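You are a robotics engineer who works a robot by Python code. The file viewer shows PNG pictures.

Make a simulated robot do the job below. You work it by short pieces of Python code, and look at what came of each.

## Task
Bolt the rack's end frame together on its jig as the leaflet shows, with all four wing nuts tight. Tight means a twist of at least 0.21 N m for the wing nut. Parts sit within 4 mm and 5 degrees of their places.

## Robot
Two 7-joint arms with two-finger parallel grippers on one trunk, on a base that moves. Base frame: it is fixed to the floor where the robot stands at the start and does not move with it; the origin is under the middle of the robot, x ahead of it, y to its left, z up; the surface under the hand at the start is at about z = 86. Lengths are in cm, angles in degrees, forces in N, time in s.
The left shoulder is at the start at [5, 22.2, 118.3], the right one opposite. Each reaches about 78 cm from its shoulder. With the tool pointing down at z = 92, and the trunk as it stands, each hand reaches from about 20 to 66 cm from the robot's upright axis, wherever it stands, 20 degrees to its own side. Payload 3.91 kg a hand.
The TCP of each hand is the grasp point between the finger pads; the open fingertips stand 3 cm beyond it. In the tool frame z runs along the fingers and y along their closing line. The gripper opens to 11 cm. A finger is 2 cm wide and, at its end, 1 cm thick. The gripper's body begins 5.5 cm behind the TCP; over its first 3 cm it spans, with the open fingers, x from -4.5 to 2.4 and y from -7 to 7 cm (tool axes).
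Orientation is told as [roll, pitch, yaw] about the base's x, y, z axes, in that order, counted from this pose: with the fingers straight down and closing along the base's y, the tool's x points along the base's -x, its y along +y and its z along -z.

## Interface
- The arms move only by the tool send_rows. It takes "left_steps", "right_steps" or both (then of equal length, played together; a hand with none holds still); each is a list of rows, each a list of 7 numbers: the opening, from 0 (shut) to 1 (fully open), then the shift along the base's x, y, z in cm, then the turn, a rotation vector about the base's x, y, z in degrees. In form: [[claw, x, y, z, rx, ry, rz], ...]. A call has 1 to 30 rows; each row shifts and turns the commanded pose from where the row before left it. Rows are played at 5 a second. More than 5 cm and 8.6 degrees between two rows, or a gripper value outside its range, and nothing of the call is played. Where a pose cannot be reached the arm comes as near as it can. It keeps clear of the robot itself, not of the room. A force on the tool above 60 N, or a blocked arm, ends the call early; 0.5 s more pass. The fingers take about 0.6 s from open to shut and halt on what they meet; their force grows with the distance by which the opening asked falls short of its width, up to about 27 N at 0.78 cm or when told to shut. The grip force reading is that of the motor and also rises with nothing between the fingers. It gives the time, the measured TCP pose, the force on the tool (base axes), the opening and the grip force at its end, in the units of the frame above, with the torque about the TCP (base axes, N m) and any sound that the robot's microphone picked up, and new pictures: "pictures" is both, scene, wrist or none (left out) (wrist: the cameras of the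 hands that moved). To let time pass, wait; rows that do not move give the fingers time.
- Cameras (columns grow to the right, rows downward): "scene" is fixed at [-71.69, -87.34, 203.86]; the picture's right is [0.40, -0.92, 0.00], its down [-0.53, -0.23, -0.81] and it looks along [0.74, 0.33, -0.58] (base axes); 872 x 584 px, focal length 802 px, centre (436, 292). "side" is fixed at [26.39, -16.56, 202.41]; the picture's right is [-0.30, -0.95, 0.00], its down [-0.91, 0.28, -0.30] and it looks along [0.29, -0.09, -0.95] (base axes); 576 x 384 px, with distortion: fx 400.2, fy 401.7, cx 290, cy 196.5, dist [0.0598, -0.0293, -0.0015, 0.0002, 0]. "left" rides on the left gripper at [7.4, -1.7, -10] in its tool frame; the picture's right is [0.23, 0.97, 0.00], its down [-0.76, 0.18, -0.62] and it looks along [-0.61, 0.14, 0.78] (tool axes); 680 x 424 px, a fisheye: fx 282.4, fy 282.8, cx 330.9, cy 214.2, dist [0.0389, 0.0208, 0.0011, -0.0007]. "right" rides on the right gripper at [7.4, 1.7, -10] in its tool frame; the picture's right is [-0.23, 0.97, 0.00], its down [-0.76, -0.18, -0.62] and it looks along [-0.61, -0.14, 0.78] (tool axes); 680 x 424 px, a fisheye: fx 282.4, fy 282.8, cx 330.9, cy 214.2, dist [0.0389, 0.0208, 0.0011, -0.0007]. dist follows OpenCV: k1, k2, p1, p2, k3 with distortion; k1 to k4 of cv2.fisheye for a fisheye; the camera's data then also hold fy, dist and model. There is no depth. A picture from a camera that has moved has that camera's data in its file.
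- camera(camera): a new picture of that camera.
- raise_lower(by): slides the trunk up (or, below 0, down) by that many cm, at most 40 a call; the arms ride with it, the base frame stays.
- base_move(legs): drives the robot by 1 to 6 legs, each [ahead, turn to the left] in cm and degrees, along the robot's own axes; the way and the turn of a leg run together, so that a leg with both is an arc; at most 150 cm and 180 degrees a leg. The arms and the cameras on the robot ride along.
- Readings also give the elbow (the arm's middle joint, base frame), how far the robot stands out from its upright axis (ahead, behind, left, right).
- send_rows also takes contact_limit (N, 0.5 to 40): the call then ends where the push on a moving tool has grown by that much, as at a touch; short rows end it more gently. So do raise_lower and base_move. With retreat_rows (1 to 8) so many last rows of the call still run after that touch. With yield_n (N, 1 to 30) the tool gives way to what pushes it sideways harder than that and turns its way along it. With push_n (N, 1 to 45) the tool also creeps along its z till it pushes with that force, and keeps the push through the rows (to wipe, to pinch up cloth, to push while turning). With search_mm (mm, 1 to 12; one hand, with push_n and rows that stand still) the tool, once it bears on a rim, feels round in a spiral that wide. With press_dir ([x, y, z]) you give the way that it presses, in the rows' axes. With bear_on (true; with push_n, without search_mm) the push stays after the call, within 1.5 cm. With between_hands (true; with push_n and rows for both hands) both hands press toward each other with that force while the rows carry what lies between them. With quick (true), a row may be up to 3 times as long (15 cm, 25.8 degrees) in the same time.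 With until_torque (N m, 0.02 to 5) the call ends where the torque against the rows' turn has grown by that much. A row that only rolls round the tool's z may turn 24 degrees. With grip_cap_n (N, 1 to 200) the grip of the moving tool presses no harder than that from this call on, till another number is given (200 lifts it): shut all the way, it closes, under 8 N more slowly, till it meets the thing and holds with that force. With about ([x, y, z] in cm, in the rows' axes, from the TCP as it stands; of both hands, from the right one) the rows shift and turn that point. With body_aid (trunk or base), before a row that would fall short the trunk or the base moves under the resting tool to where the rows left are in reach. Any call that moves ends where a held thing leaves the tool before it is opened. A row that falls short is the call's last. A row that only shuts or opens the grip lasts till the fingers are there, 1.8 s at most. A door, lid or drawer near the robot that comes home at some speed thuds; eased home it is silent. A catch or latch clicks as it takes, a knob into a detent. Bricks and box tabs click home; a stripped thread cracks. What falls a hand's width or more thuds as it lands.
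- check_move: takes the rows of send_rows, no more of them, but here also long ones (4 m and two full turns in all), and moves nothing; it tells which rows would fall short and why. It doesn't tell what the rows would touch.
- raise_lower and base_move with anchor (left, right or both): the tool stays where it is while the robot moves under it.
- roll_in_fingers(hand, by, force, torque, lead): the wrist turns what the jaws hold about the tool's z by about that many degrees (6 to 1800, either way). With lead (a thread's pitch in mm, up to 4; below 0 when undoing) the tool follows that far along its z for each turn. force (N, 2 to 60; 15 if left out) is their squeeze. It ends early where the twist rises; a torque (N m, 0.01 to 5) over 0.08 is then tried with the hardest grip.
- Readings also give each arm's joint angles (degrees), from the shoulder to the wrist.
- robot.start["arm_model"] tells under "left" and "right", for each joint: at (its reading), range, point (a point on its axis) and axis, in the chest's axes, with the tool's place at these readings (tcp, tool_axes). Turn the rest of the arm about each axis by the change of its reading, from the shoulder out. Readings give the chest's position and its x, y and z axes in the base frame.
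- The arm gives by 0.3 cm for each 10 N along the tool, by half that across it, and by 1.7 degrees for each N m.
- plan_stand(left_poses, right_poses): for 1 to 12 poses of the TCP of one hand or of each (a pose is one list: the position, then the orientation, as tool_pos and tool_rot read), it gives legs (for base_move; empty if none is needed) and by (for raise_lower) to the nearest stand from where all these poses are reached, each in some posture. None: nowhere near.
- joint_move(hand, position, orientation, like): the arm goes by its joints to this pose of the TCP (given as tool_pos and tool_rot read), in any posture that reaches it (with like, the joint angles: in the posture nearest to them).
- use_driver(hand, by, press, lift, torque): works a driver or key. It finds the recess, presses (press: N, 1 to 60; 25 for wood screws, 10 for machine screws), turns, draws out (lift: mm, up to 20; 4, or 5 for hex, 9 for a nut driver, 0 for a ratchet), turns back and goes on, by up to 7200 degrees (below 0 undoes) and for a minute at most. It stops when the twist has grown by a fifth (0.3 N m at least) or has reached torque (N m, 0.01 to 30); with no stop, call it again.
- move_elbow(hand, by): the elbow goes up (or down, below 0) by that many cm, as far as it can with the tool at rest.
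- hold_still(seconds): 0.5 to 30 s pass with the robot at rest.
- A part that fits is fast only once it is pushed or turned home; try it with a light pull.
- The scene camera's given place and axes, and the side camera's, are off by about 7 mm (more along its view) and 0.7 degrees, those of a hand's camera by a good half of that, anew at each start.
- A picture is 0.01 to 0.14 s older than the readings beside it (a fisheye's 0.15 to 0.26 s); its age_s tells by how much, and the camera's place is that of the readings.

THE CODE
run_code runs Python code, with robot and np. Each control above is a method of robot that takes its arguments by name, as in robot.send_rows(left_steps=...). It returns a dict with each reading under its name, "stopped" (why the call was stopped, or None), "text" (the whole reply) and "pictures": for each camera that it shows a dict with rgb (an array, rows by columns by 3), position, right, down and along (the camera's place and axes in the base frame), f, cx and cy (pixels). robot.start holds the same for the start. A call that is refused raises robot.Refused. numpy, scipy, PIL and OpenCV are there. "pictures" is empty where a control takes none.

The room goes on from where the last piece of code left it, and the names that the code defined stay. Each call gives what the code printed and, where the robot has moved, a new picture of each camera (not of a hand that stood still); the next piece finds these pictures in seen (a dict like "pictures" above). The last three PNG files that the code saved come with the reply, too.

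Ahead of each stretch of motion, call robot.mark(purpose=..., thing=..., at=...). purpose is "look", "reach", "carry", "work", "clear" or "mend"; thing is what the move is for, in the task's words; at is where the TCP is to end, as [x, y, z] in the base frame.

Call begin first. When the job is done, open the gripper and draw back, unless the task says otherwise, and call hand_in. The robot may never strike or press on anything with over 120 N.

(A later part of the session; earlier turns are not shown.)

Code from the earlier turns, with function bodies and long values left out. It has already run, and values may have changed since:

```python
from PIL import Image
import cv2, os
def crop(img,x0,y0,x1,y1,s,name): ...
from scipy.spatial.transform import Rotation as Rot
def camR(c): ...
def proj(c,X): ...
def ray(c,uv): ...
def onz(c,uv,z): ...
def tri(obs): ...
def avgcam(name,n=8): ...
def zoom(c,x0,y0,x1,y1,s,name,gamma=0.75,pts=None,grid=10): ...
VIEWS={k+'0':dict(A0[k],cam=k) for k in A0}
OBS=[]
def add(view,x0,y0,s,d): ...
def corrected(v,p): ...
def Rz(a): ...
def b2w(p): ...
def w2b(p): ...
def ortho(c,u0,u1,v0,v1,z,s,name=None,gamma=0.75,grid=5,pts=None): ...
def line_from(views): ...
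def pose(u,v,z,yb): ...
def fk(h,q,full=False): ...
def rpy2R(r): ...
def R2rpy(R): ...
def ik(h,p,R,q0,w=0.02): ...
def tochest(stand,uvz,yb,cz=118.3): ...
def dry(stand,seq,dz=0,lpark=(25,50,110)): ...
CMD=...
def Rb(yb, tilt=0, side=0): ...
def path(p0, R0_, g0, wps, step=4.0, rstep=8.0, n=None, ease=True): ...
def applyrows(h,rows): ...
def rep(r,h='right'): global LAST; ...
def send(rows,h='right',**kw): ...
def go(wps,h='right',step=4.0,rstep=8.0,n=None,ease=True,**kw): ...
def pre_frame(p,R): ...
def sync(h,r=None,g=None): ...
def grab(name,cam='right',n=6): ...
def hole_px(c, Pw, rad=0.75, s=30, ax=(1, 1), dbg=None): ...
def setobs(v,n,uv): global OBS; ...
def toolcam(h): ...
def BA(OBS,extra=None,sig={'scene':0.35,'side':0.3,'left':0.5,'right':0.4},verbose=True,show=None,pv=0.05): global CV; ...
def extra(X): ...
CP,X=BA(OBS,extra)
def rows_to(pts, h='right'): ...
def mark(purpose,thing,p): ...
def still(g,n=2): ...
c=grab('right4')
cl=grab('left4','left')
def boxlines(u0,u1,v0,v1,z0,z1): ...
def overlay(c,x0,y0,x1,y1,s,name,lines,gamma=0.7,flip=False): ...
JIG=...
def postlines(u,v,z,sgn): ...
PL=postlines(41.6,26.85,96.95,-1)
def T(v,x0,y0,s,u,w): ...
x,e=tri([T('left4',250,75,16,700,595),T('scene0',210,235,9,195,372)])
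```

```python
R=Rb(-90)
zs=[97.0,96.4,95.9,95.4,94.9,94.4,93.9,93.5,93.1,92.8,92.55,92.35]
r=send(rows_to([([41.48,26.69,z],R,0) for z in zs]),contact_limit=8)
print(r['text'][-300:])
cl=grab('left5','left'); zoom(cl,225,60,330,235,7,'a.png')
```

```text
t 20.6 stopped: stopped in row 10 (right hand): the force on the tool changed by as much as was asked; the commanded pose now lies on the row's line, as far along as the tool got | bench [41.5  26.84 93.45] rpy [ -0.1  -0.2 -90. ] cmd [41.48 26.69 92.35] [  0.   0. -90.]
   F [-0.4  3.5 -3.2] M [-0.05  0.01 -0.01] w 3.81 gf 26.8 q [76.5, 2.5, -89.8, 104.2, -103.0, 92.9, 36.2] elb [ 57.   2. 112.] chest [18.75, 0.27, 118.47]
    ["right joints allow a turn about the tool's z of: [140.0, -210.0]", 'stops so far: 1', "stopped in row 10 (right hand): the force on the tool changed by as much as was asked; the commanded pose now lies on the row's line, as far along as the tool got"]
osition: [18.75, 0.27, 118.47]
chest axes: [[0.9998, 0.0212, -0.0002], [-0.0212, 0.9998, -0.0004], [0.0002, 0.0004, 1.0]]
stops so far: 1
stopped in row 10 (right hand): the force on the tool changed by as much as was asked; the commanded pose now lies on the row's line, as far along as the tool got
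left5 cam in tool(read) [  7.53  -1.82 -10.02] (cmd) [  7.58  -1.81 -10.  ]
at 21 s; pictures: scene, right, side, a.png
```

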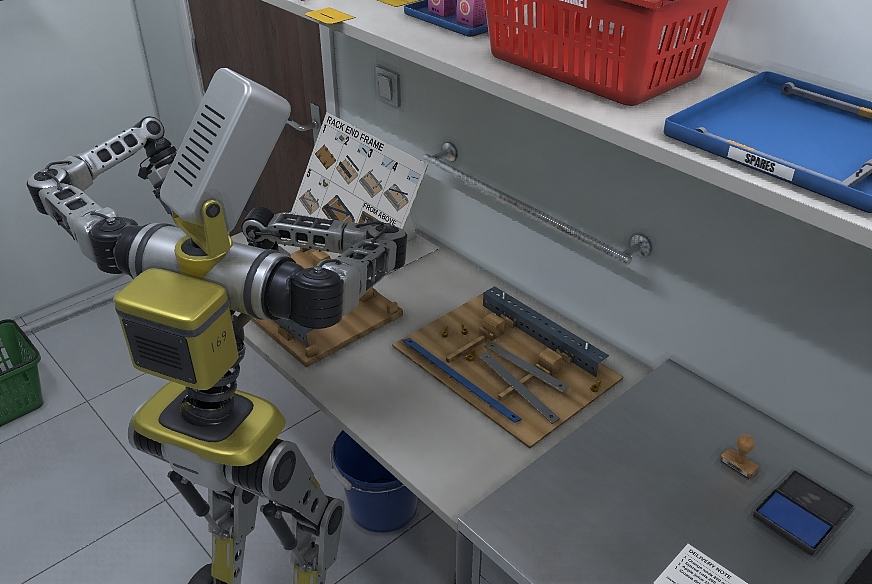

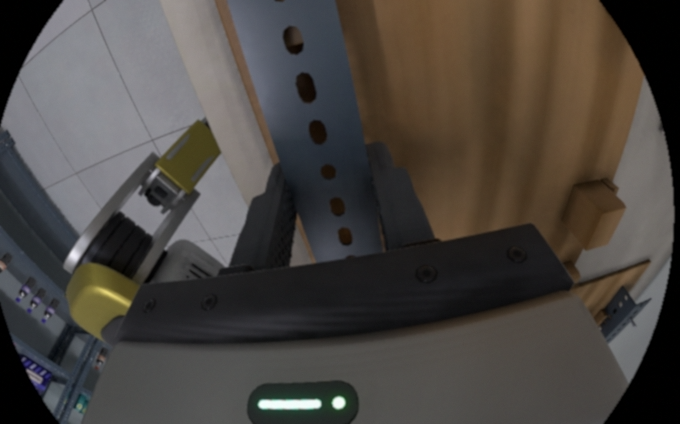

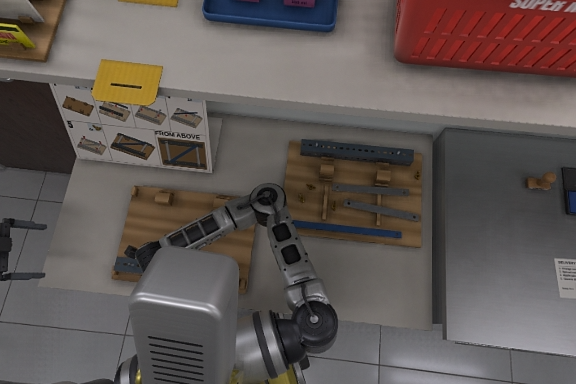

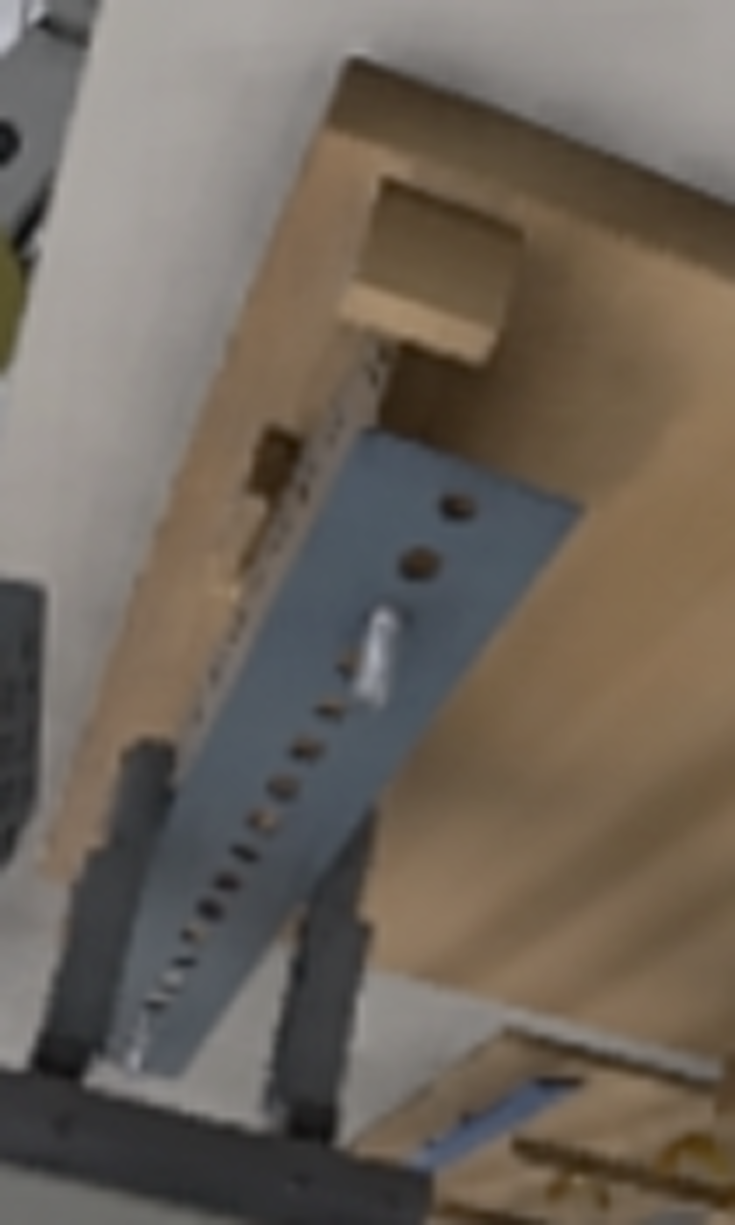

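```python
cs=grab('scene5','scene'); c=grab('right5'); CV['left5']=cl; CV['scene5']=cs; CV['right5']=c
PL=postlines(41.5,26.85,92.77,-1)
overlay(cs,255,305,345,375,12,'a.png',[((0,255,0),PL)])
overlay(cl,225,60,330,235,7,'b.png',[((0,255,0),PL)])
print([np.round(hole_px(c,b2w(np.array([76.37,-7.8-1.905*k,91.02])+np.array([-34.76,46.95,1.75])),0.8)[1],2).tolist() for k in (3,4,5,6,7,8)])
```

```text
right5 cam in tool(read) [  7.44   1.74 -10.05] (cmd) [  7.63   1.79 -11.12]
[[41.66, 33.66, 92.77], [41.69, 31.82, 92.77], [41.67, 29.91, 92.77], [41.66, 27.99, 92.77], [41.61, 25.94, 92.77], [41.63, 23.99, 92.77]]
at 21 s; pictures: a.png, b.png
```

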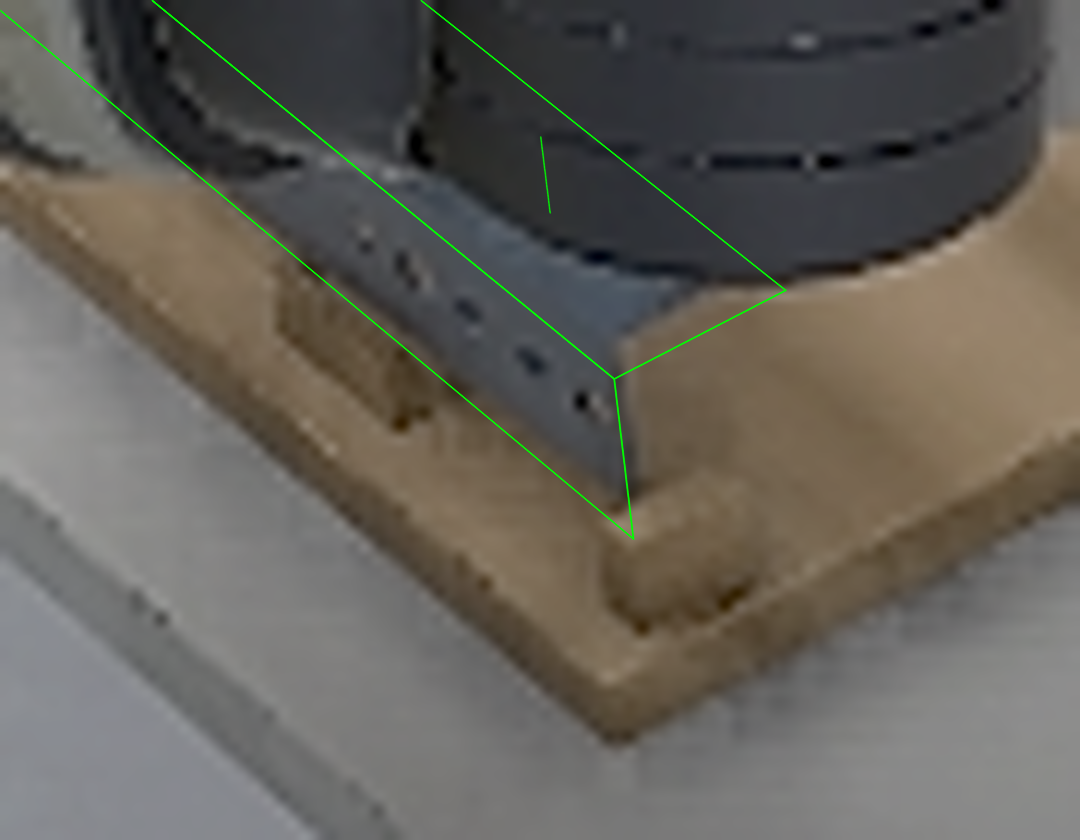

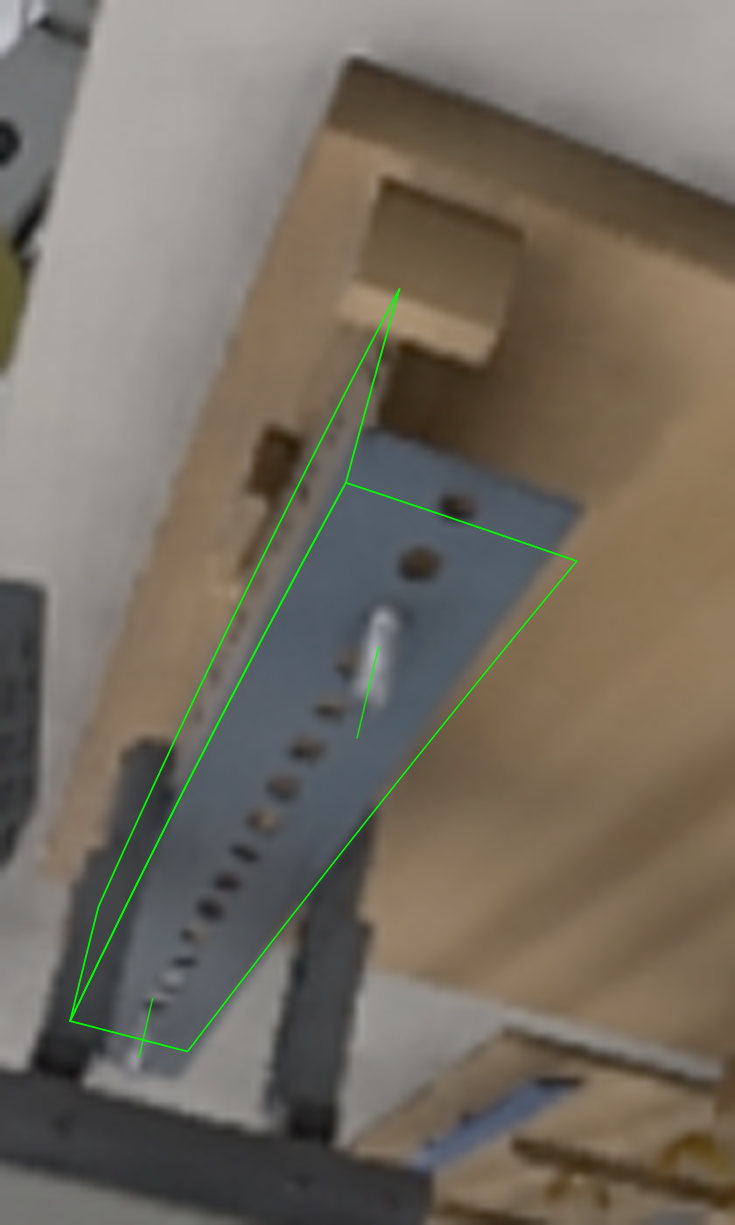

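```python
CMD['right'][0]=b2w([41.48,26.69,93.44])
mark('mend','near post',[41.5,26.95,92.5])
R=Rb(-90)
r=send(rows_to([([41.5,26.83,93.44],R,0),([41.52,26.95,93.4],R,0)]+[([41.52,26.95,z],R,0) for z in (93.2,93.0,92.8,92.6,92.45)]),contact_limit=8)
cs=grab('scene6','scene'); cl=grab('left6','left')
PL=postlines(41.6,26.85,91.91,-1)
overlay(cs,255,305,345,375,12,'a.png',[((0,255,0),PL)])
overlay(cl,225,60,330,235,7,'b.png',[((0,255,0),PL)])
```

```text
t 22.2 stopped: None | bench [41.5  26.83 92.66] rpy [ -0.1   0.3 -89.9] cmd [41.52 26.95 92.45] [  0.   0. -90.]
   F [-0.1 -3.5  0.7] M [ 0.23  0.06 -0.04] w 3.82 gf 26.9 q [75.8, 2.6, -90.6, 103.9, -104.1, 91.9, 36.0] elb [ 57.   2. 111.] chest [18.71, 0.21, 118.49]
    ["right joints allow a turn about the tool's z of: [140.0, -210.0]", 'stops so far: 1']
left6 cam in tool(read) [  7.51  -1.82 -10.02] (cmd) [  7.48  -1.82 -10.01]
at 22 s; pictures: scene, right, side, a.png, b.png
```

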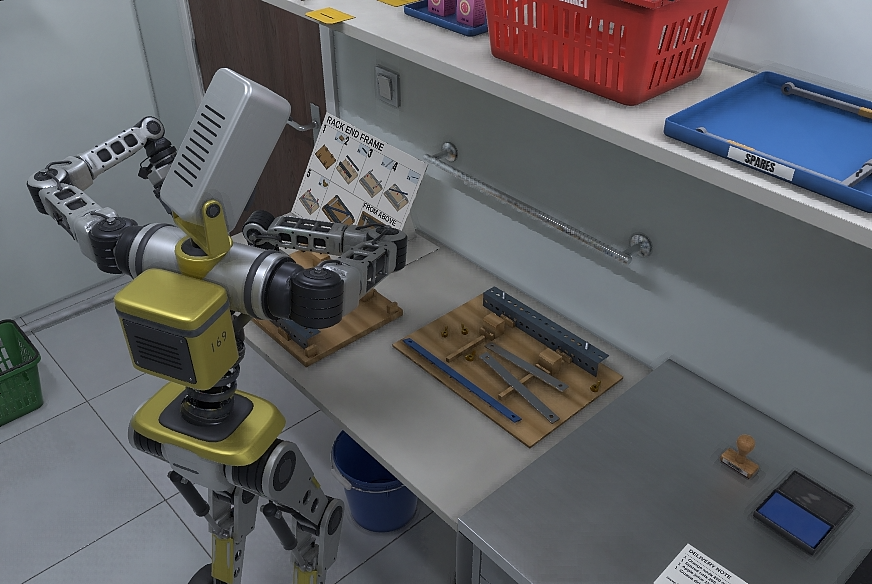

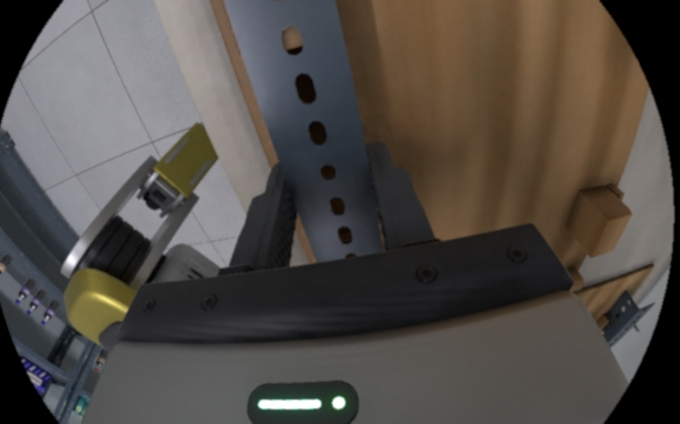

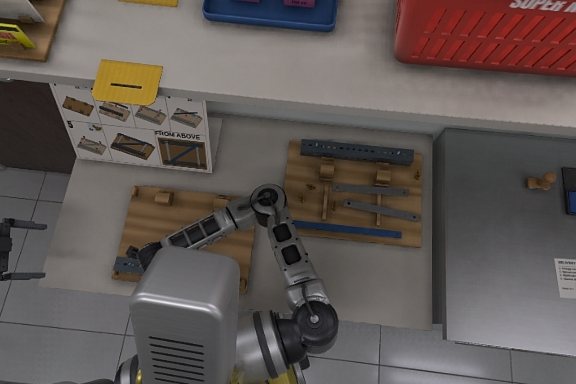

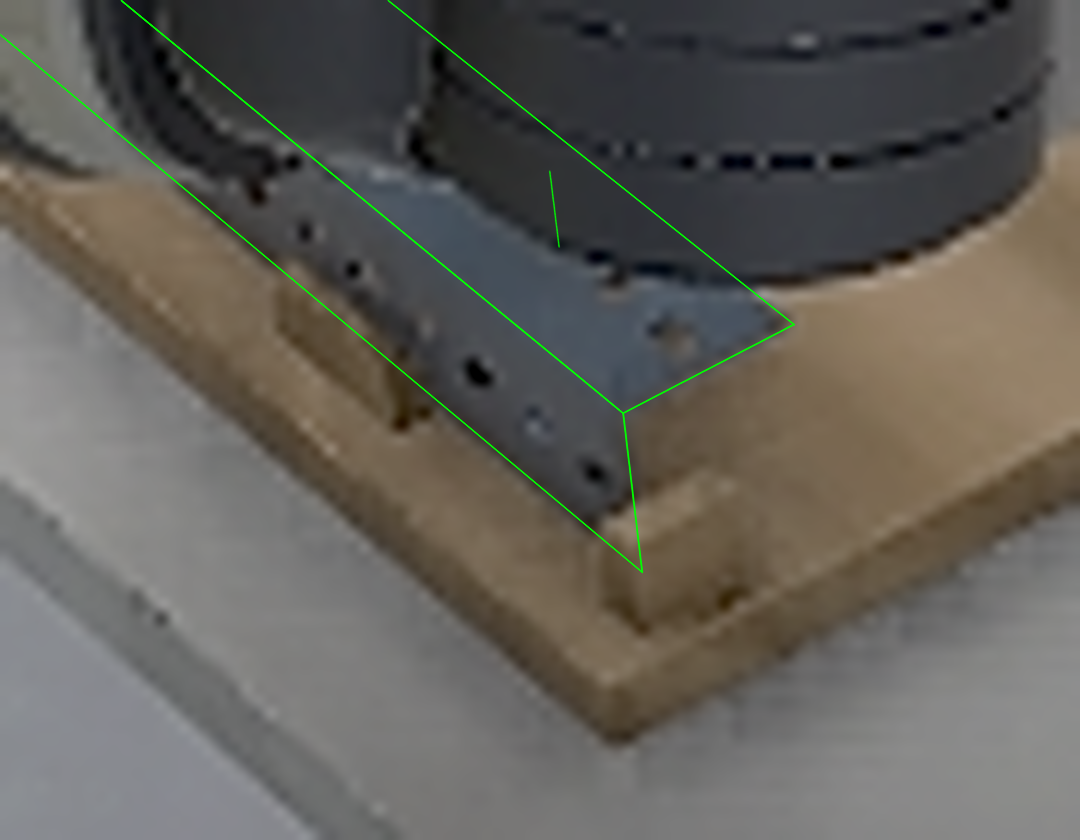

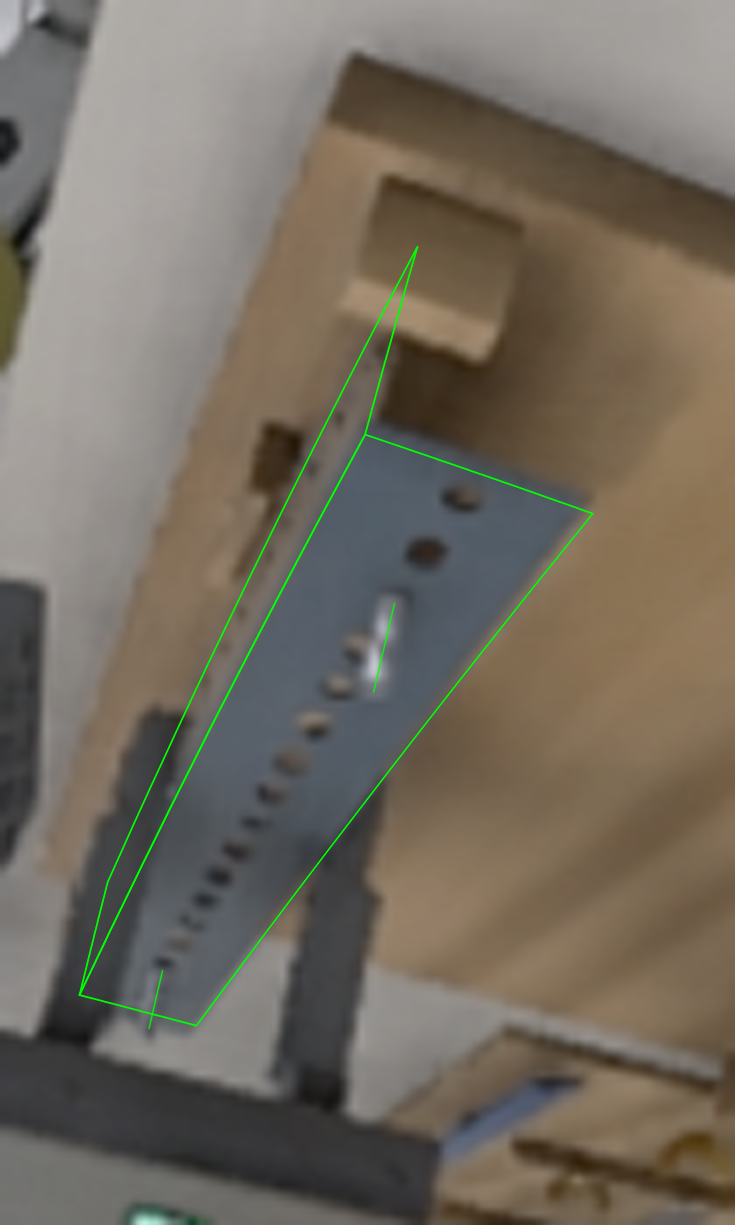

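```python
c=grab('right6'); CV['right6']=c
print([np.round(hole_px(c,b2w(np.array([41.7,26.95+12.38-1.905*k,91.91])),0.8)[1],2).tolist() for k in (3,4,5,6,7,8)])
x,e=tri([(CV['right1'],np.array([82,356.])),(CV['scene0'],np.array([629,260.]))]); print('rail end',np.round(w2b(x),1),e)
wps=[([41.55,26.85,97.0],Rb(-90),.5),([46,22,100.5],Rb(-105),.5),([62,2,101],Rb(-180),.48),([79,-16,100],Rb(-255),.47),([83.33,-20.2,98.0],Rb(-270),.47)]
rows=path(CMD['right'][0],CMD['right'][1],.5,[(b2w(p),R_,g) for p,R_,g in wps],step=4.2,rstep=8.3)
print(len(rows),robot.check_move(right_steps=rows+[[0,0,0,-6.3,0,0,0]])['text'])
```

```text
right6 cam in tool(read) [ 7.39  1.77 -9.99] (cmd) [  7.22   1.77 -10.24]
[[41.67, 33.31, 91.91], [41.67, 31.67, 91.91], [41.66, 29.76, 91.91], [41.65, 27.85, 91.91], [41.62, 25.87, 91.91], [41.64, 23.94, 91.91]]
rail end [ 86.7 -37.2 115. ] [array([0. , 0.2]), array([-0. ,  0.1])]
24 every row is in reach
at 22 s; pictures: scene, side
```

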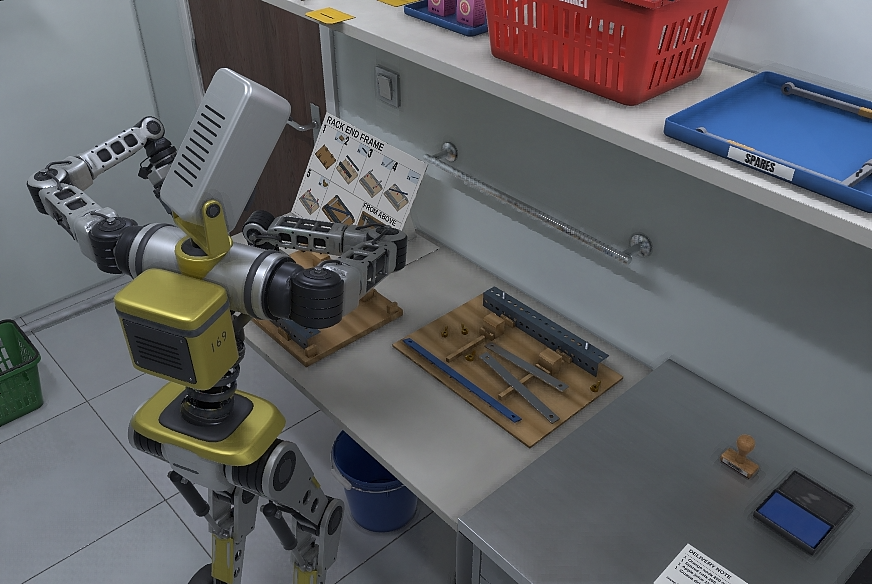

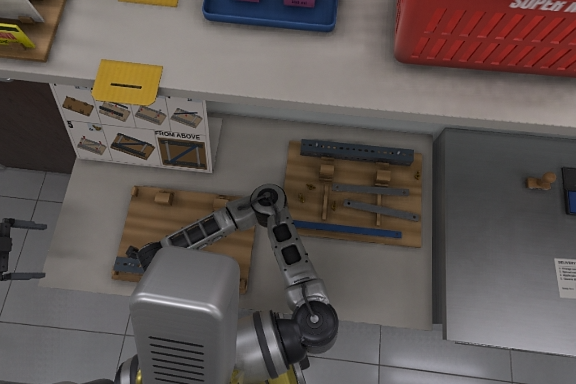

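```python
RAIL=[([86.7,-37.2,115],[86.7,25,115])]
overlay(CV['left0'],0,250,130,370,7,'a.png',[((255,0,0),RAIL)])
overlay(CV['scene0'],400,120,680,290,4,'b.png',[((255,0,0),RAIL)])
# wrist size: rings of 4, 5 and 6 cm around the right wrist centre in the start pictures
W=w2b(np.array([30.19,-35.41,131.95]))
def rings(c,W,rs):
    d=b2w(W)-c['position']; d=w2b(d/np.linalg.norm(d)); a=np.cross(d,[0,0,1.]); a/=np.linalg.norm(a); b=np.cross(d,a); L=[]
    for r_ in rs:
        t=np.linspace(0,2*np.pi,25); p=W+r_*(np.outer(np.cos(t),a)+np.outer(np.sin(t),b)); L+=list(zip(p[:-1],p[1:]))
    return L
i1=overlay(CV['scene0'],340,190,460,340,5,None,[((255,0,0),rings(CV['scene0'],W,(4,6)))])
i2=overlay(CV['side0'],320,220,440,370,5,None,[((255,0,0),rings(CV['side0'],W,(4,6)))])
Image.fromarray(np.hstack([i1,i2])).save('c.png')
```

```text
at 22 s; pictures: a.png, b.png, c.png
```

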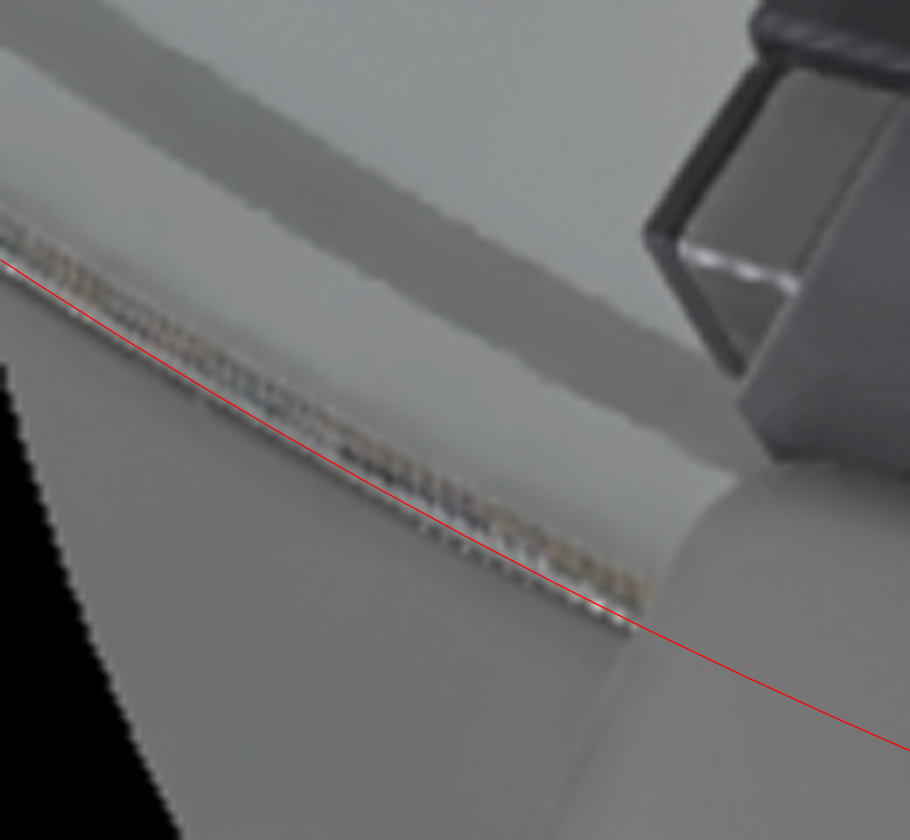

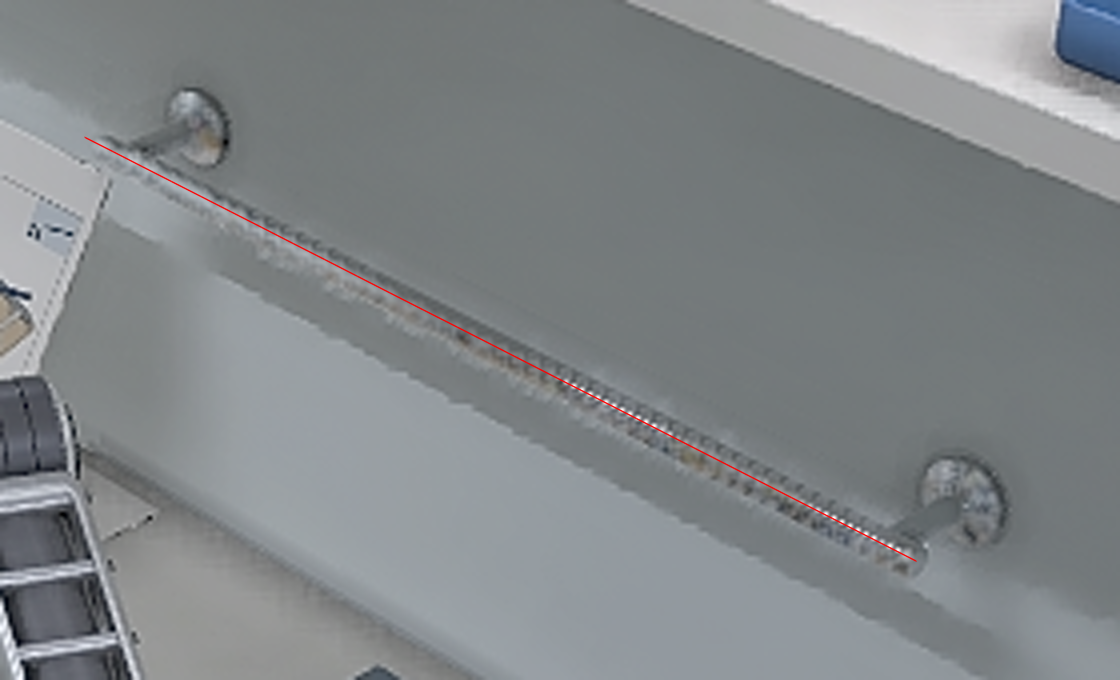

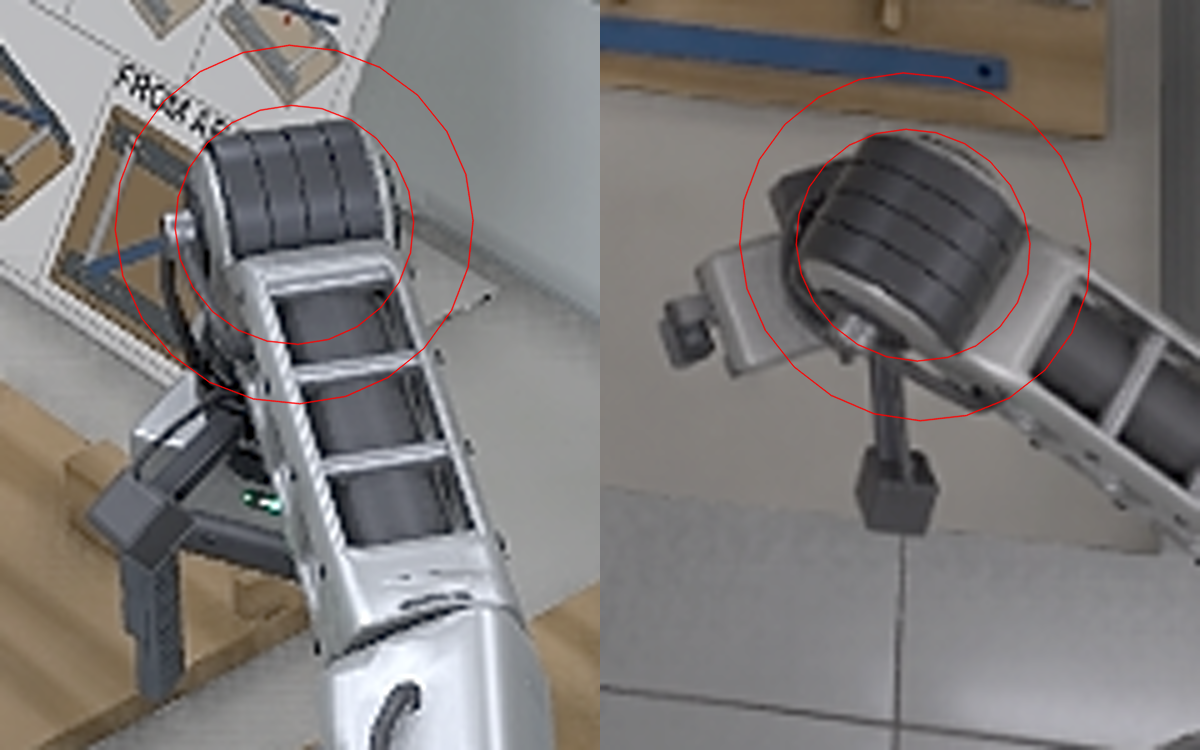

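```python
def railgap(p,R,rows):
    out=[]
    for r_ in rows:
        p=p+np.array(r_[1:4]); R=Rot.from_rotvec(np.radians(r_[4:7])).as_matrix()@R
        g=[]
        for tp,rad in (([0,0,-19],4.3),([0,0,-14],4.3),([7.6,1.8,-10.5],2.5),([0,7,-10],2),([0,-7,-10],2)):
            w=w2b(p+R@np.array(tp)); g.append(np.hypot(w[0]-86.7,w[2]-115)-1-rad)
        out.append(min(g))
    return np.round(out,1)
RT=Rb(-270,-40)
wps=[([41.55,26.85,97.0],Rb(-90),.5),([46,22,100.5],Rb(-105,-3),.52),([60,2,101],Rb(-180,-20),.6),([73,-17.5,98],Rb(-255,-37),.64),([78.5,-19.66,95.4],RT,.64),([82.2,-19.66,94.6],RT,.64)]
rows=path(CMD['right'][0],CMD['right'][1],.5,[(b2w(p),R_,g) for p,R_,g in wps],step=4.2,rstep=8.3)
print(len(rows),robot.check_move(right_steps=rows)['text']); print(railgap(*CMD['right'][:2],rows))
def longrows(p,R,wps):
    rows=[]
    for q,Rq,g in wps:
        q=b2w(q); rows.append([float(g)]+list(map(float,q-p))+list(map(float,np.degrees(Rot.from_matrix(Rq@R.T).as_rotvec())))); p,R=q,Rq
    return rows
wps2=[([83.33,-19.66,91.6],RT,0),([83.33,-19.66,93.8],RT,0),([80.5,-19.66,96.5],RT,0),([72,-18,99.5],RT,0),([62,-10,100],Rb(-240,-40),0),([56,5,100],Rb(-180,-40),0),([58,20,99.5],Rb(-120,-40),0),([61.55,26.3,97.5],Rb(-90,-40),0),([61.55,26.3,92.5],Rb(-90,-40),0)]
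print(robot.check_move(right_steps=longrows(*CMD['right'][:2],wps+wps2))['text'])
```

```text
26 every row is in reach
[36.5 35.5 32.6 30.8 29.8 28.5 26.8 25.2 23.8 22.7 21.6 20.6 19.8 19.
 18.3 17.6 17.  16.4 15.6 13.7 11.9 10.3  9.   6.4  3.3  2.1]
right hand would fall short: row 12, 13 (row 12: joint 4 at its end (1 is at the shoulder); short by 5.8 cm and 22.0 degrees; another posture of the arm reaches the last pose; with body_aid the robot looks for a place from which the rows are in reach)
at 22 s; pictures: scene, side
```

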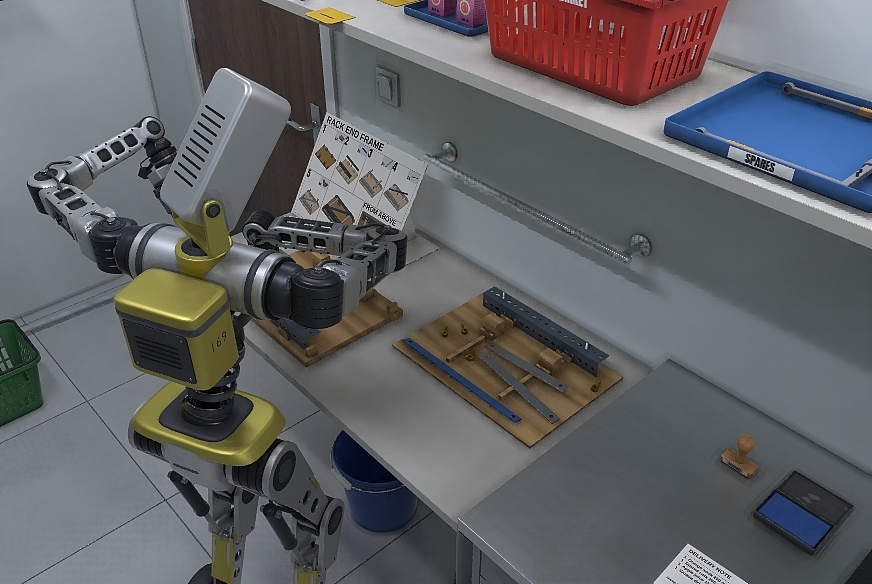

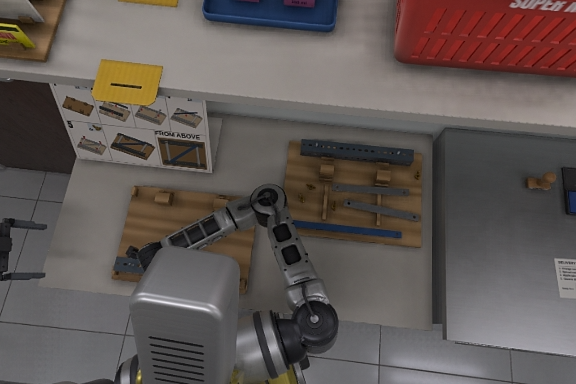

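```python
mark('clear','near post',[41.55,26.85,97])
r=send([[.5,0,0,0,0,0,0]],pictures='none')
mark('reach','far post',[83.33,-19.66,91.6])
r=send(rows+still(.64,3))
c=grab('right7'); CV['right7']=c
cs=grab('scene7','scene'); cl=grab('left7','left'); cd=grab('side7','side')
ortho(c,70,92,-36,-10,91.02,36,'a.png',grid=2)
zoom(cs,470,190,640,380,5,'b.png')
```

```text
t 23.2 stopped: None | bench [41.51 26.85 92.66] rpy [ -0.2   0.4 -90. ] cmd [41.52 26.95 92.45] [  0.   0. -90.]
   F [-0.1  0.9 -0.1] M [ 0.03 -0.01 -0.01] w 5.44 gf 0.0 q [75.8, 2.7, -90.6, 104.0, -104.2, 91.8, 36.0] elb [ 57.   2. 111.] chest [18.73, 0.24, 118.48]
    ["right joints allow a turn about the tool's z of: [140.0, -210.0]", 'stops so far: 1']
t 29.1 stopped: None | bench [ 81.98 -19.59  94.73] rpy [ 0.  39.8 90.1] cmd [ 82.2  -19.66  94.6 ] [-0. 40. 90.]
   F [-0.1  0.4 -0.2] M [0.04 0.01 0.01] w 7.0 gf 0.1 q [73.0, 51.8, -79.0, 63.0, -131.0, 106.1, 122.7] elb [ 58. -22. 113.] chest [18.77, 0.28, 118.46]
    ["right joints allow a turn about the tool's z of: [50.0, -300.0]", 'stops so far: 1']
right7 cam in tool(read) [  7.2    1.66 -10.04] (cmd) [  7.27   1.88 -10.15]
left7 cam in tool(read) [  7.52  -1.82 -10.03] (cmd) [  7.53  -1.82 -10.02]
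at 29 s; pictures: scene, right, side, a.png, b.png
```

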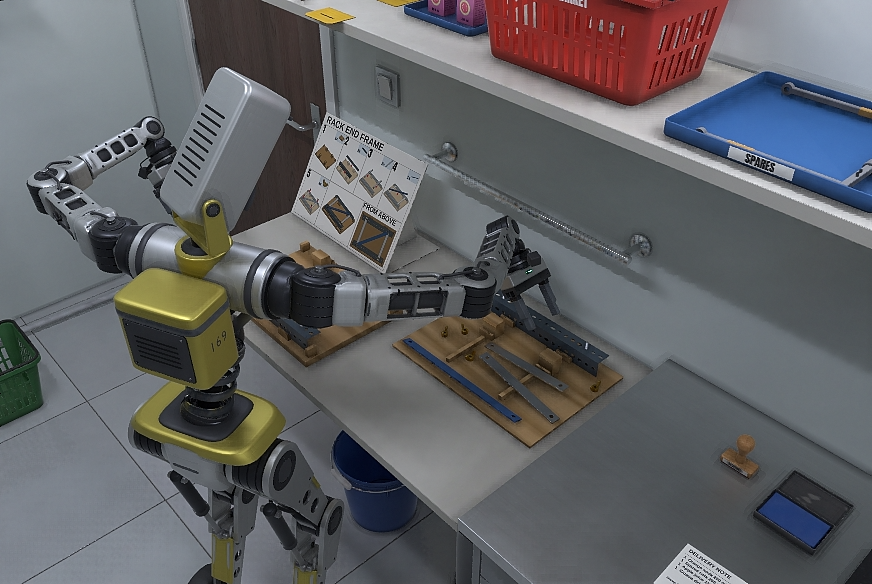

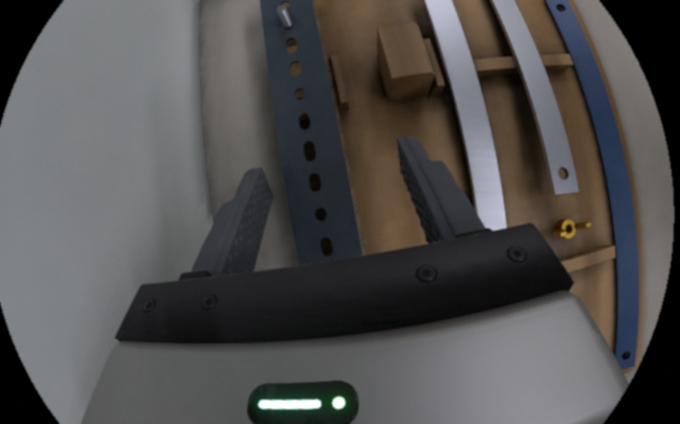

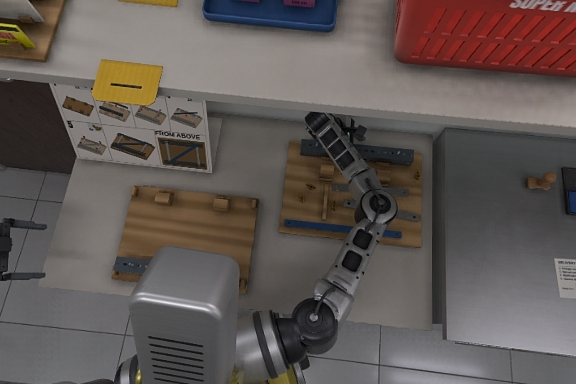

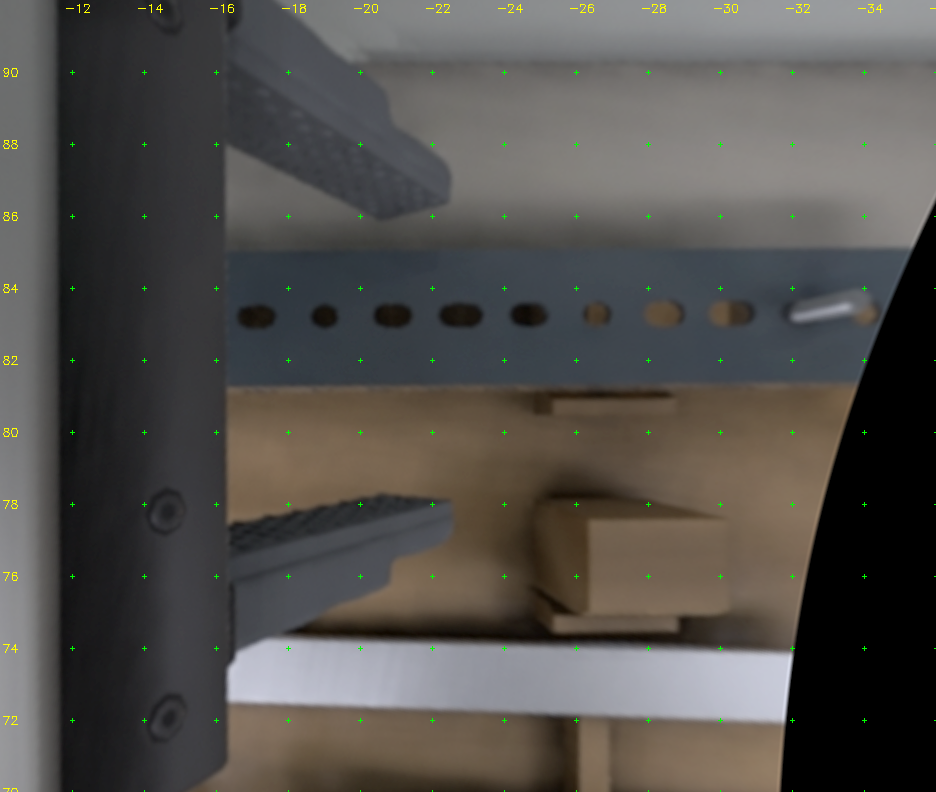

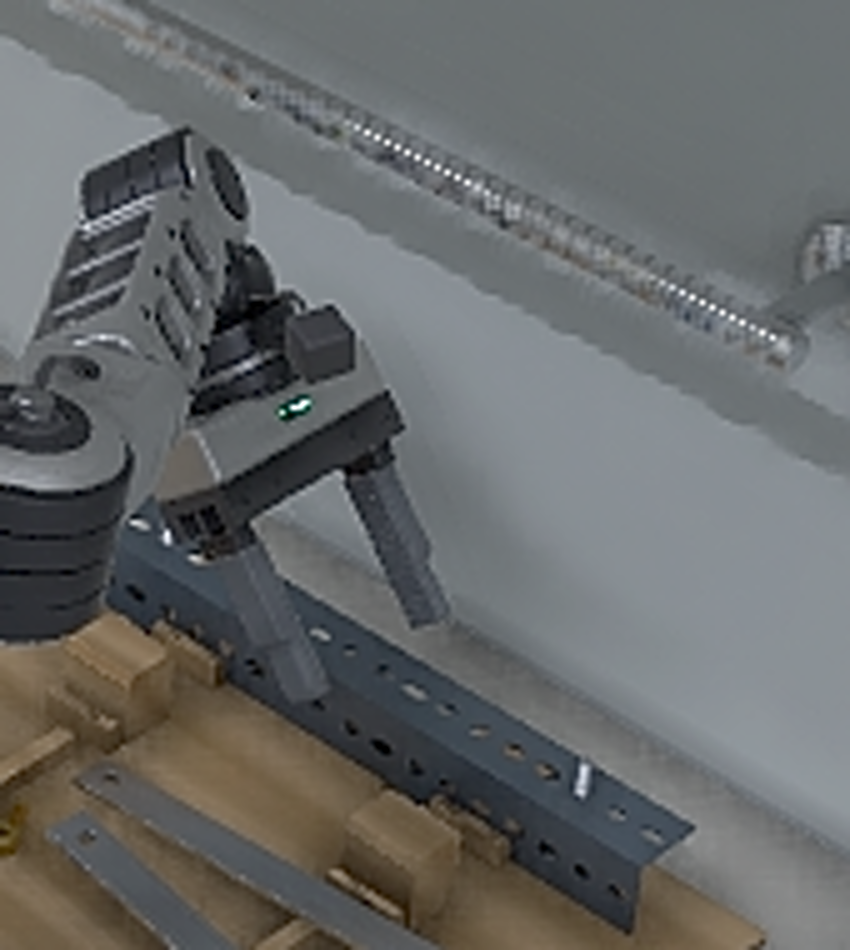

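```python
def autoobs(v,names,off=(0,0,0),rad=0.8):
    for n in names:
        P0=X[n] if n in X else b2w([83.35,-7.8-1.905*int(n[2:]),91.02])
        uv,p,dia=hole_px(CV[v],P0+b2w(off),rad if n[0]=='h' else 0.7); setobs(v,n,uv); print(v,n,np.round(p-w2b(P0),2),round(dia,2))
autoobs('right7',['hF5','hF6','hF7','hF8','hF9','B_l','D_r','D_l'],(-0.1,0.2,0))
autoobs('right3',['hF4','hF5','hF6','hF7','A_l','B_l'],(0.1,0.1,0))
ids=[]
for v in('right2','right3','right7'):
    ids.append(ortho(CV[v],63,68.2,-17.5,-12.3,87.62,80,None,grid=1))
Image.fromarray(np.hstack(ids)).save('a.png')
```

```text
right7 hF5 [-0.13  0.18  0.  ] 0.88
right7 hF6 [-0.14  0.2   0.  ] 0.72
right7 hF7 [-0.11  0.21  0.  ] 0.89
right7 hF8 [-0.11  0.24  0.  ] 0.96
right7 hF9 [-0.1   0.26  0.  ] 0.86
right7 B_l [-0.    0.13  0.  ] 0.83
right7 D_r [0.26 0.3  0.  ] 0.94
right7 D_l [-0.11  0.03  0.  ] 0.93
right3 hF4 [0.14 0.13 0.  ] 0.99
right3 hF5 [0.15 0.11 0.  ] 0.92
right3 hF6 [0.13 0.08 0.  ] 0.72
right3 hF7 [0.15 0.06 0.  ] 0.87
right3 A_l [0.12 0.17 0.  ] 0.88
right3 B_l [0.03 0.11 0.  ] 0.71
at 29 s; pictures: a.png
```

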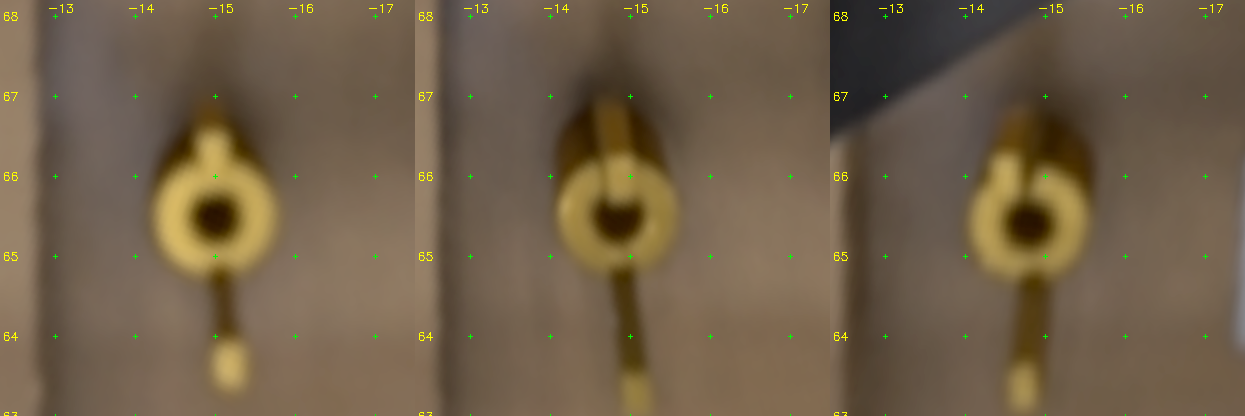

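```python
for v,p in dict(right2=(65.5,-15.02),right3=(65.5,-14.85),right7=(65.42,-14.8)).items(): setobs(v,'n3',proj(CV[v],b2w([p[0],p[1],87.62]))[0])
RAW={v:dict(VIEWS[v]) for v in VIEWS}
def posed(v,src):
    d=dict(RAW[v]); h=d['cam']
    if src=='cam' or 'tcp' not in d or h!='right': return d
    if src=='read' or 'cmd' not in d: p,R=d['tcp'],rpy2R(d['rpy'])
    else: p,R=d['cmd'][:2]
    t=toolcam(h); d['position']=p+R@t['position']
    for k in('right','down','along'): d[k]=R@t[k]
    return d
RAW['right1']['tcp']=np.array([49.7,-34.63,112.94]); RAW['right1']['rpy']=np.array([-0.1,0.1,1.2])
import io,contextlib
for src in('cam','read','cmd'):
    for v in RAW: VIEWS[v]=posed(v,src)
    print(src); CP_,X_=BA(OBS,extra,show=['hF6','n3','B_l'],pv=0.07)
```

```text
cam
scene [ 0.22 -0.07  0.27  0.65  0.31  0.4 ]
side [ 0.26 -0.13 -0.62 -0.06 -0.27  0.04]
left [-0.07 -0.33  0.12  0.05  0.12  0.01]
right [-0.    0.18  0.21  0.16  0.02  0.14]
finger [-0.05  0.12  0.09] [[-0.1, -0.0], [0.3, -0.6], [-0.3, 0.2], [0.6, 0.5]]
  left0 [-0.04 -0.01  0.02  0.   -0.01  0.02]
  right0 [ 0.01  0.01 -0.    0.03  0.02  0.08]
  right1 [ 0.   -0.   -0.03  0.05 -0.03  0.06]
  left1 [ 0.03 -0.02 -0.01 -0.    0.01 -0.02]
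  right2 [-0.05 -0.06 -0.04 -0.03  0.04 -0.03]
  right7 [-0.09 -0.02 -0.05 -0.05  0.01 -0.08]
  right3 [-0.08  0.01  0.11  0.01  0.01  0.04]
B_l [ 66.59 -19.04  89.38] left0:0.5 right0:0.3 side0:0.3 scene0:0.7 right1:0.2 right2:0.0 right7:0.2 right3:0.1
hF6 [ 83.32 -19.17  90.86] side0:0.2 right2:0.2 right7:0.1 right3:0.1
n3 [ 65.55 -14.93  87.53] scene0:0.2 side0:0.3 left0:0.1 right0:0.2 right1:0.6 right2:0.3 right3:0.1 right7:0.3
read
scene [ 0.27 -0.04  0.09  0.66  0.31  0.42]
side [ 0.36 -0.14 -0.72 -0.04 -0.27  0.04]
left [-0.09 -0.36  0.07  0.04  0.14  0.02]
right [-0.03  0.24  0.21  0.13 -0.08  0.12]
finger [-0.06  0.09 -0.02] [[-0.2, -0.0], [0.2, -0.6], [-0.4, 0.2], [0.4, 0.4]]
  left0 [-0.05 -0.02  0.   -0.   -0.    0.02]
  right0 [ 0.09 -0.02  0.    0.   -0.02  0.06]
  right1 [ 0.02 -0.04 -0.04  0.03 -0.02  0.04]
  left1 [ 0.03 -0.    0.    0.01  0.01 -0.02]
  right2 [ 0.01 -0.01 -0.02 -0.01  0.02 -0.03]
  right7 [-0.08 -0.01  0.02 -0.04  0.02 -0.12]
  right3 [-0.05  0.04  0.01  0.02 -0.    0.1 ]
B_l [ 66.58 -19.15  89.38] left0:0.5 right0:0.2 side0:0.3 scene0:0.7 right1:0.1 right2:0.1 right7:0.4 right3:0.2
hF6 [ 83.31 -19.29  90.88] side0:0.1 right2:0.2 right7:0.2 right3:0.2
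n3 [ 65.55 -15.04  87.52] scene0:0.1 side0:0.3 left0:0.1 right0:0.3 right1:0.6 right2:0.3 right3:0.1 right7:0.4
cmd
scene [ 0.25 -0.06 -0.1   0.64  0.3   0.43]
side [ 0.35 -0.13 -0.88 -0.08 -0.26  0.04]
left [-0.07 -0.3  -0.    0.06  0.13  0.02]
right [-0.03  0.24  0.13  0.24 -0.12  0.12]
finger [-0.06  0.11 -0.04] [[-0.3, -0.1], [0.1, -0.6], [-0.5, 0.2], [0.3, 0.4]]
  left0 [-0.05 -0.02  0.   -0.    0.    0.02]
  right0 [ 0.08 -0.02  0.02 -0.   -0.    0.05]
  right1 [ 0.01 -0.02 -0.03  0.03 -0.01  0.04]
  left1 [ 0.04 -0.01 -0.    0.    0.01 -0.02]
  right2 [ 0.07 -0.01 -0.01 -0.02  0.   -0.06]
  right7 [ 0.04  0.01 -0.1  -0.02 -0.04 -0.04]
  right3 [-0.    0.01  0.08  0.02 -0.01  0.08]
B_l [ 66.62 -19.14  89.44] left0:0.5 right0:0.3 side0:0.3 scene0:0.7 right1:0.1 right2:0.1 right7:0.3 right3:0.2
hF6 [ 83.37 -19.3   90.94] side0:0.1 right2:0.2 right7:0.1 right3:0.2
n3 [ 65.59 -15.03  87.58] scene0:0.1 side0:0.3 left0:0.1 right0:0.2 right1:0.5 right2:0.3 right3:0.0 right7:0.3
at 29 s; pictures: none, as the robot has not moved
```

```python
for v in RAW: VIEWS[v]=posed(v,'cam')
CP,X=BA(OBS,extra,verbose=False,pv=0.08)
CP['right']=np.array([-0.02,0.21,0.18,0.18,-0.05,0.13])
r=send(rows_to([([82.7,-19.63,94.1],RT,.62),([83.15,-19.63,93.3],RT,.56),([83.35,-19.63,92.4],RT,.5),([83.35,-19.63,91.6],RT,.48),([83.35,-19.63,91.6],RT,.48)]),pictures='none')
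if not r['stopped']:
    r=send(still(0,3))
c=grab('right8'); CV['right8']=c
```

```text
t 30.7 stopped: None | bench [ 83.22 -19.6   91.58] rpy [ 0.1 39.8 90.1] cmd [ 83.35 -19.63  91.6 ] [-0. 40. 90.]
   F [-1.   0.3  0.9] M [-0.04 -0.01 -0.01] w 5.31 gf 0.1 q [70.9, 47.5, -79.7, 54.4, -131.9, 100.9, 121.3] elb [ 58. -20. 112.] chest [18.77, 0.28, 118.46]
    ["right joints allow a turn about the tool's z of: [50.0, -300.0]", 'stops so far: 1']
t 31.7 stopped: None | bench [ 83.22 -19.59  91.59] rpy [ 0.3 39.7 90.2] cmd [ 83.35 -19.63  91.6 ] [-0. 40. 90.]
   F [-2.1  2.  -0.2] M [-0.   -0.02  0.  ] w 3.77 gf 26.9 q [70.9, 47.4, -79.7, 54.3, -131.9, 100.9, 121.2] elb [ 58. -20. 112.] chest [18.75, 0.3, 118.46]
    ["right joints allow a turn about the tool's z of: [50.0, -300.0]", 'stops so far: 1']
right8 cam in tool(read) [  7.15   1.69 -10.17] (cmd) [  7.17   1.77 -10.16]
at 32 s; pictures: scene, right, side
```

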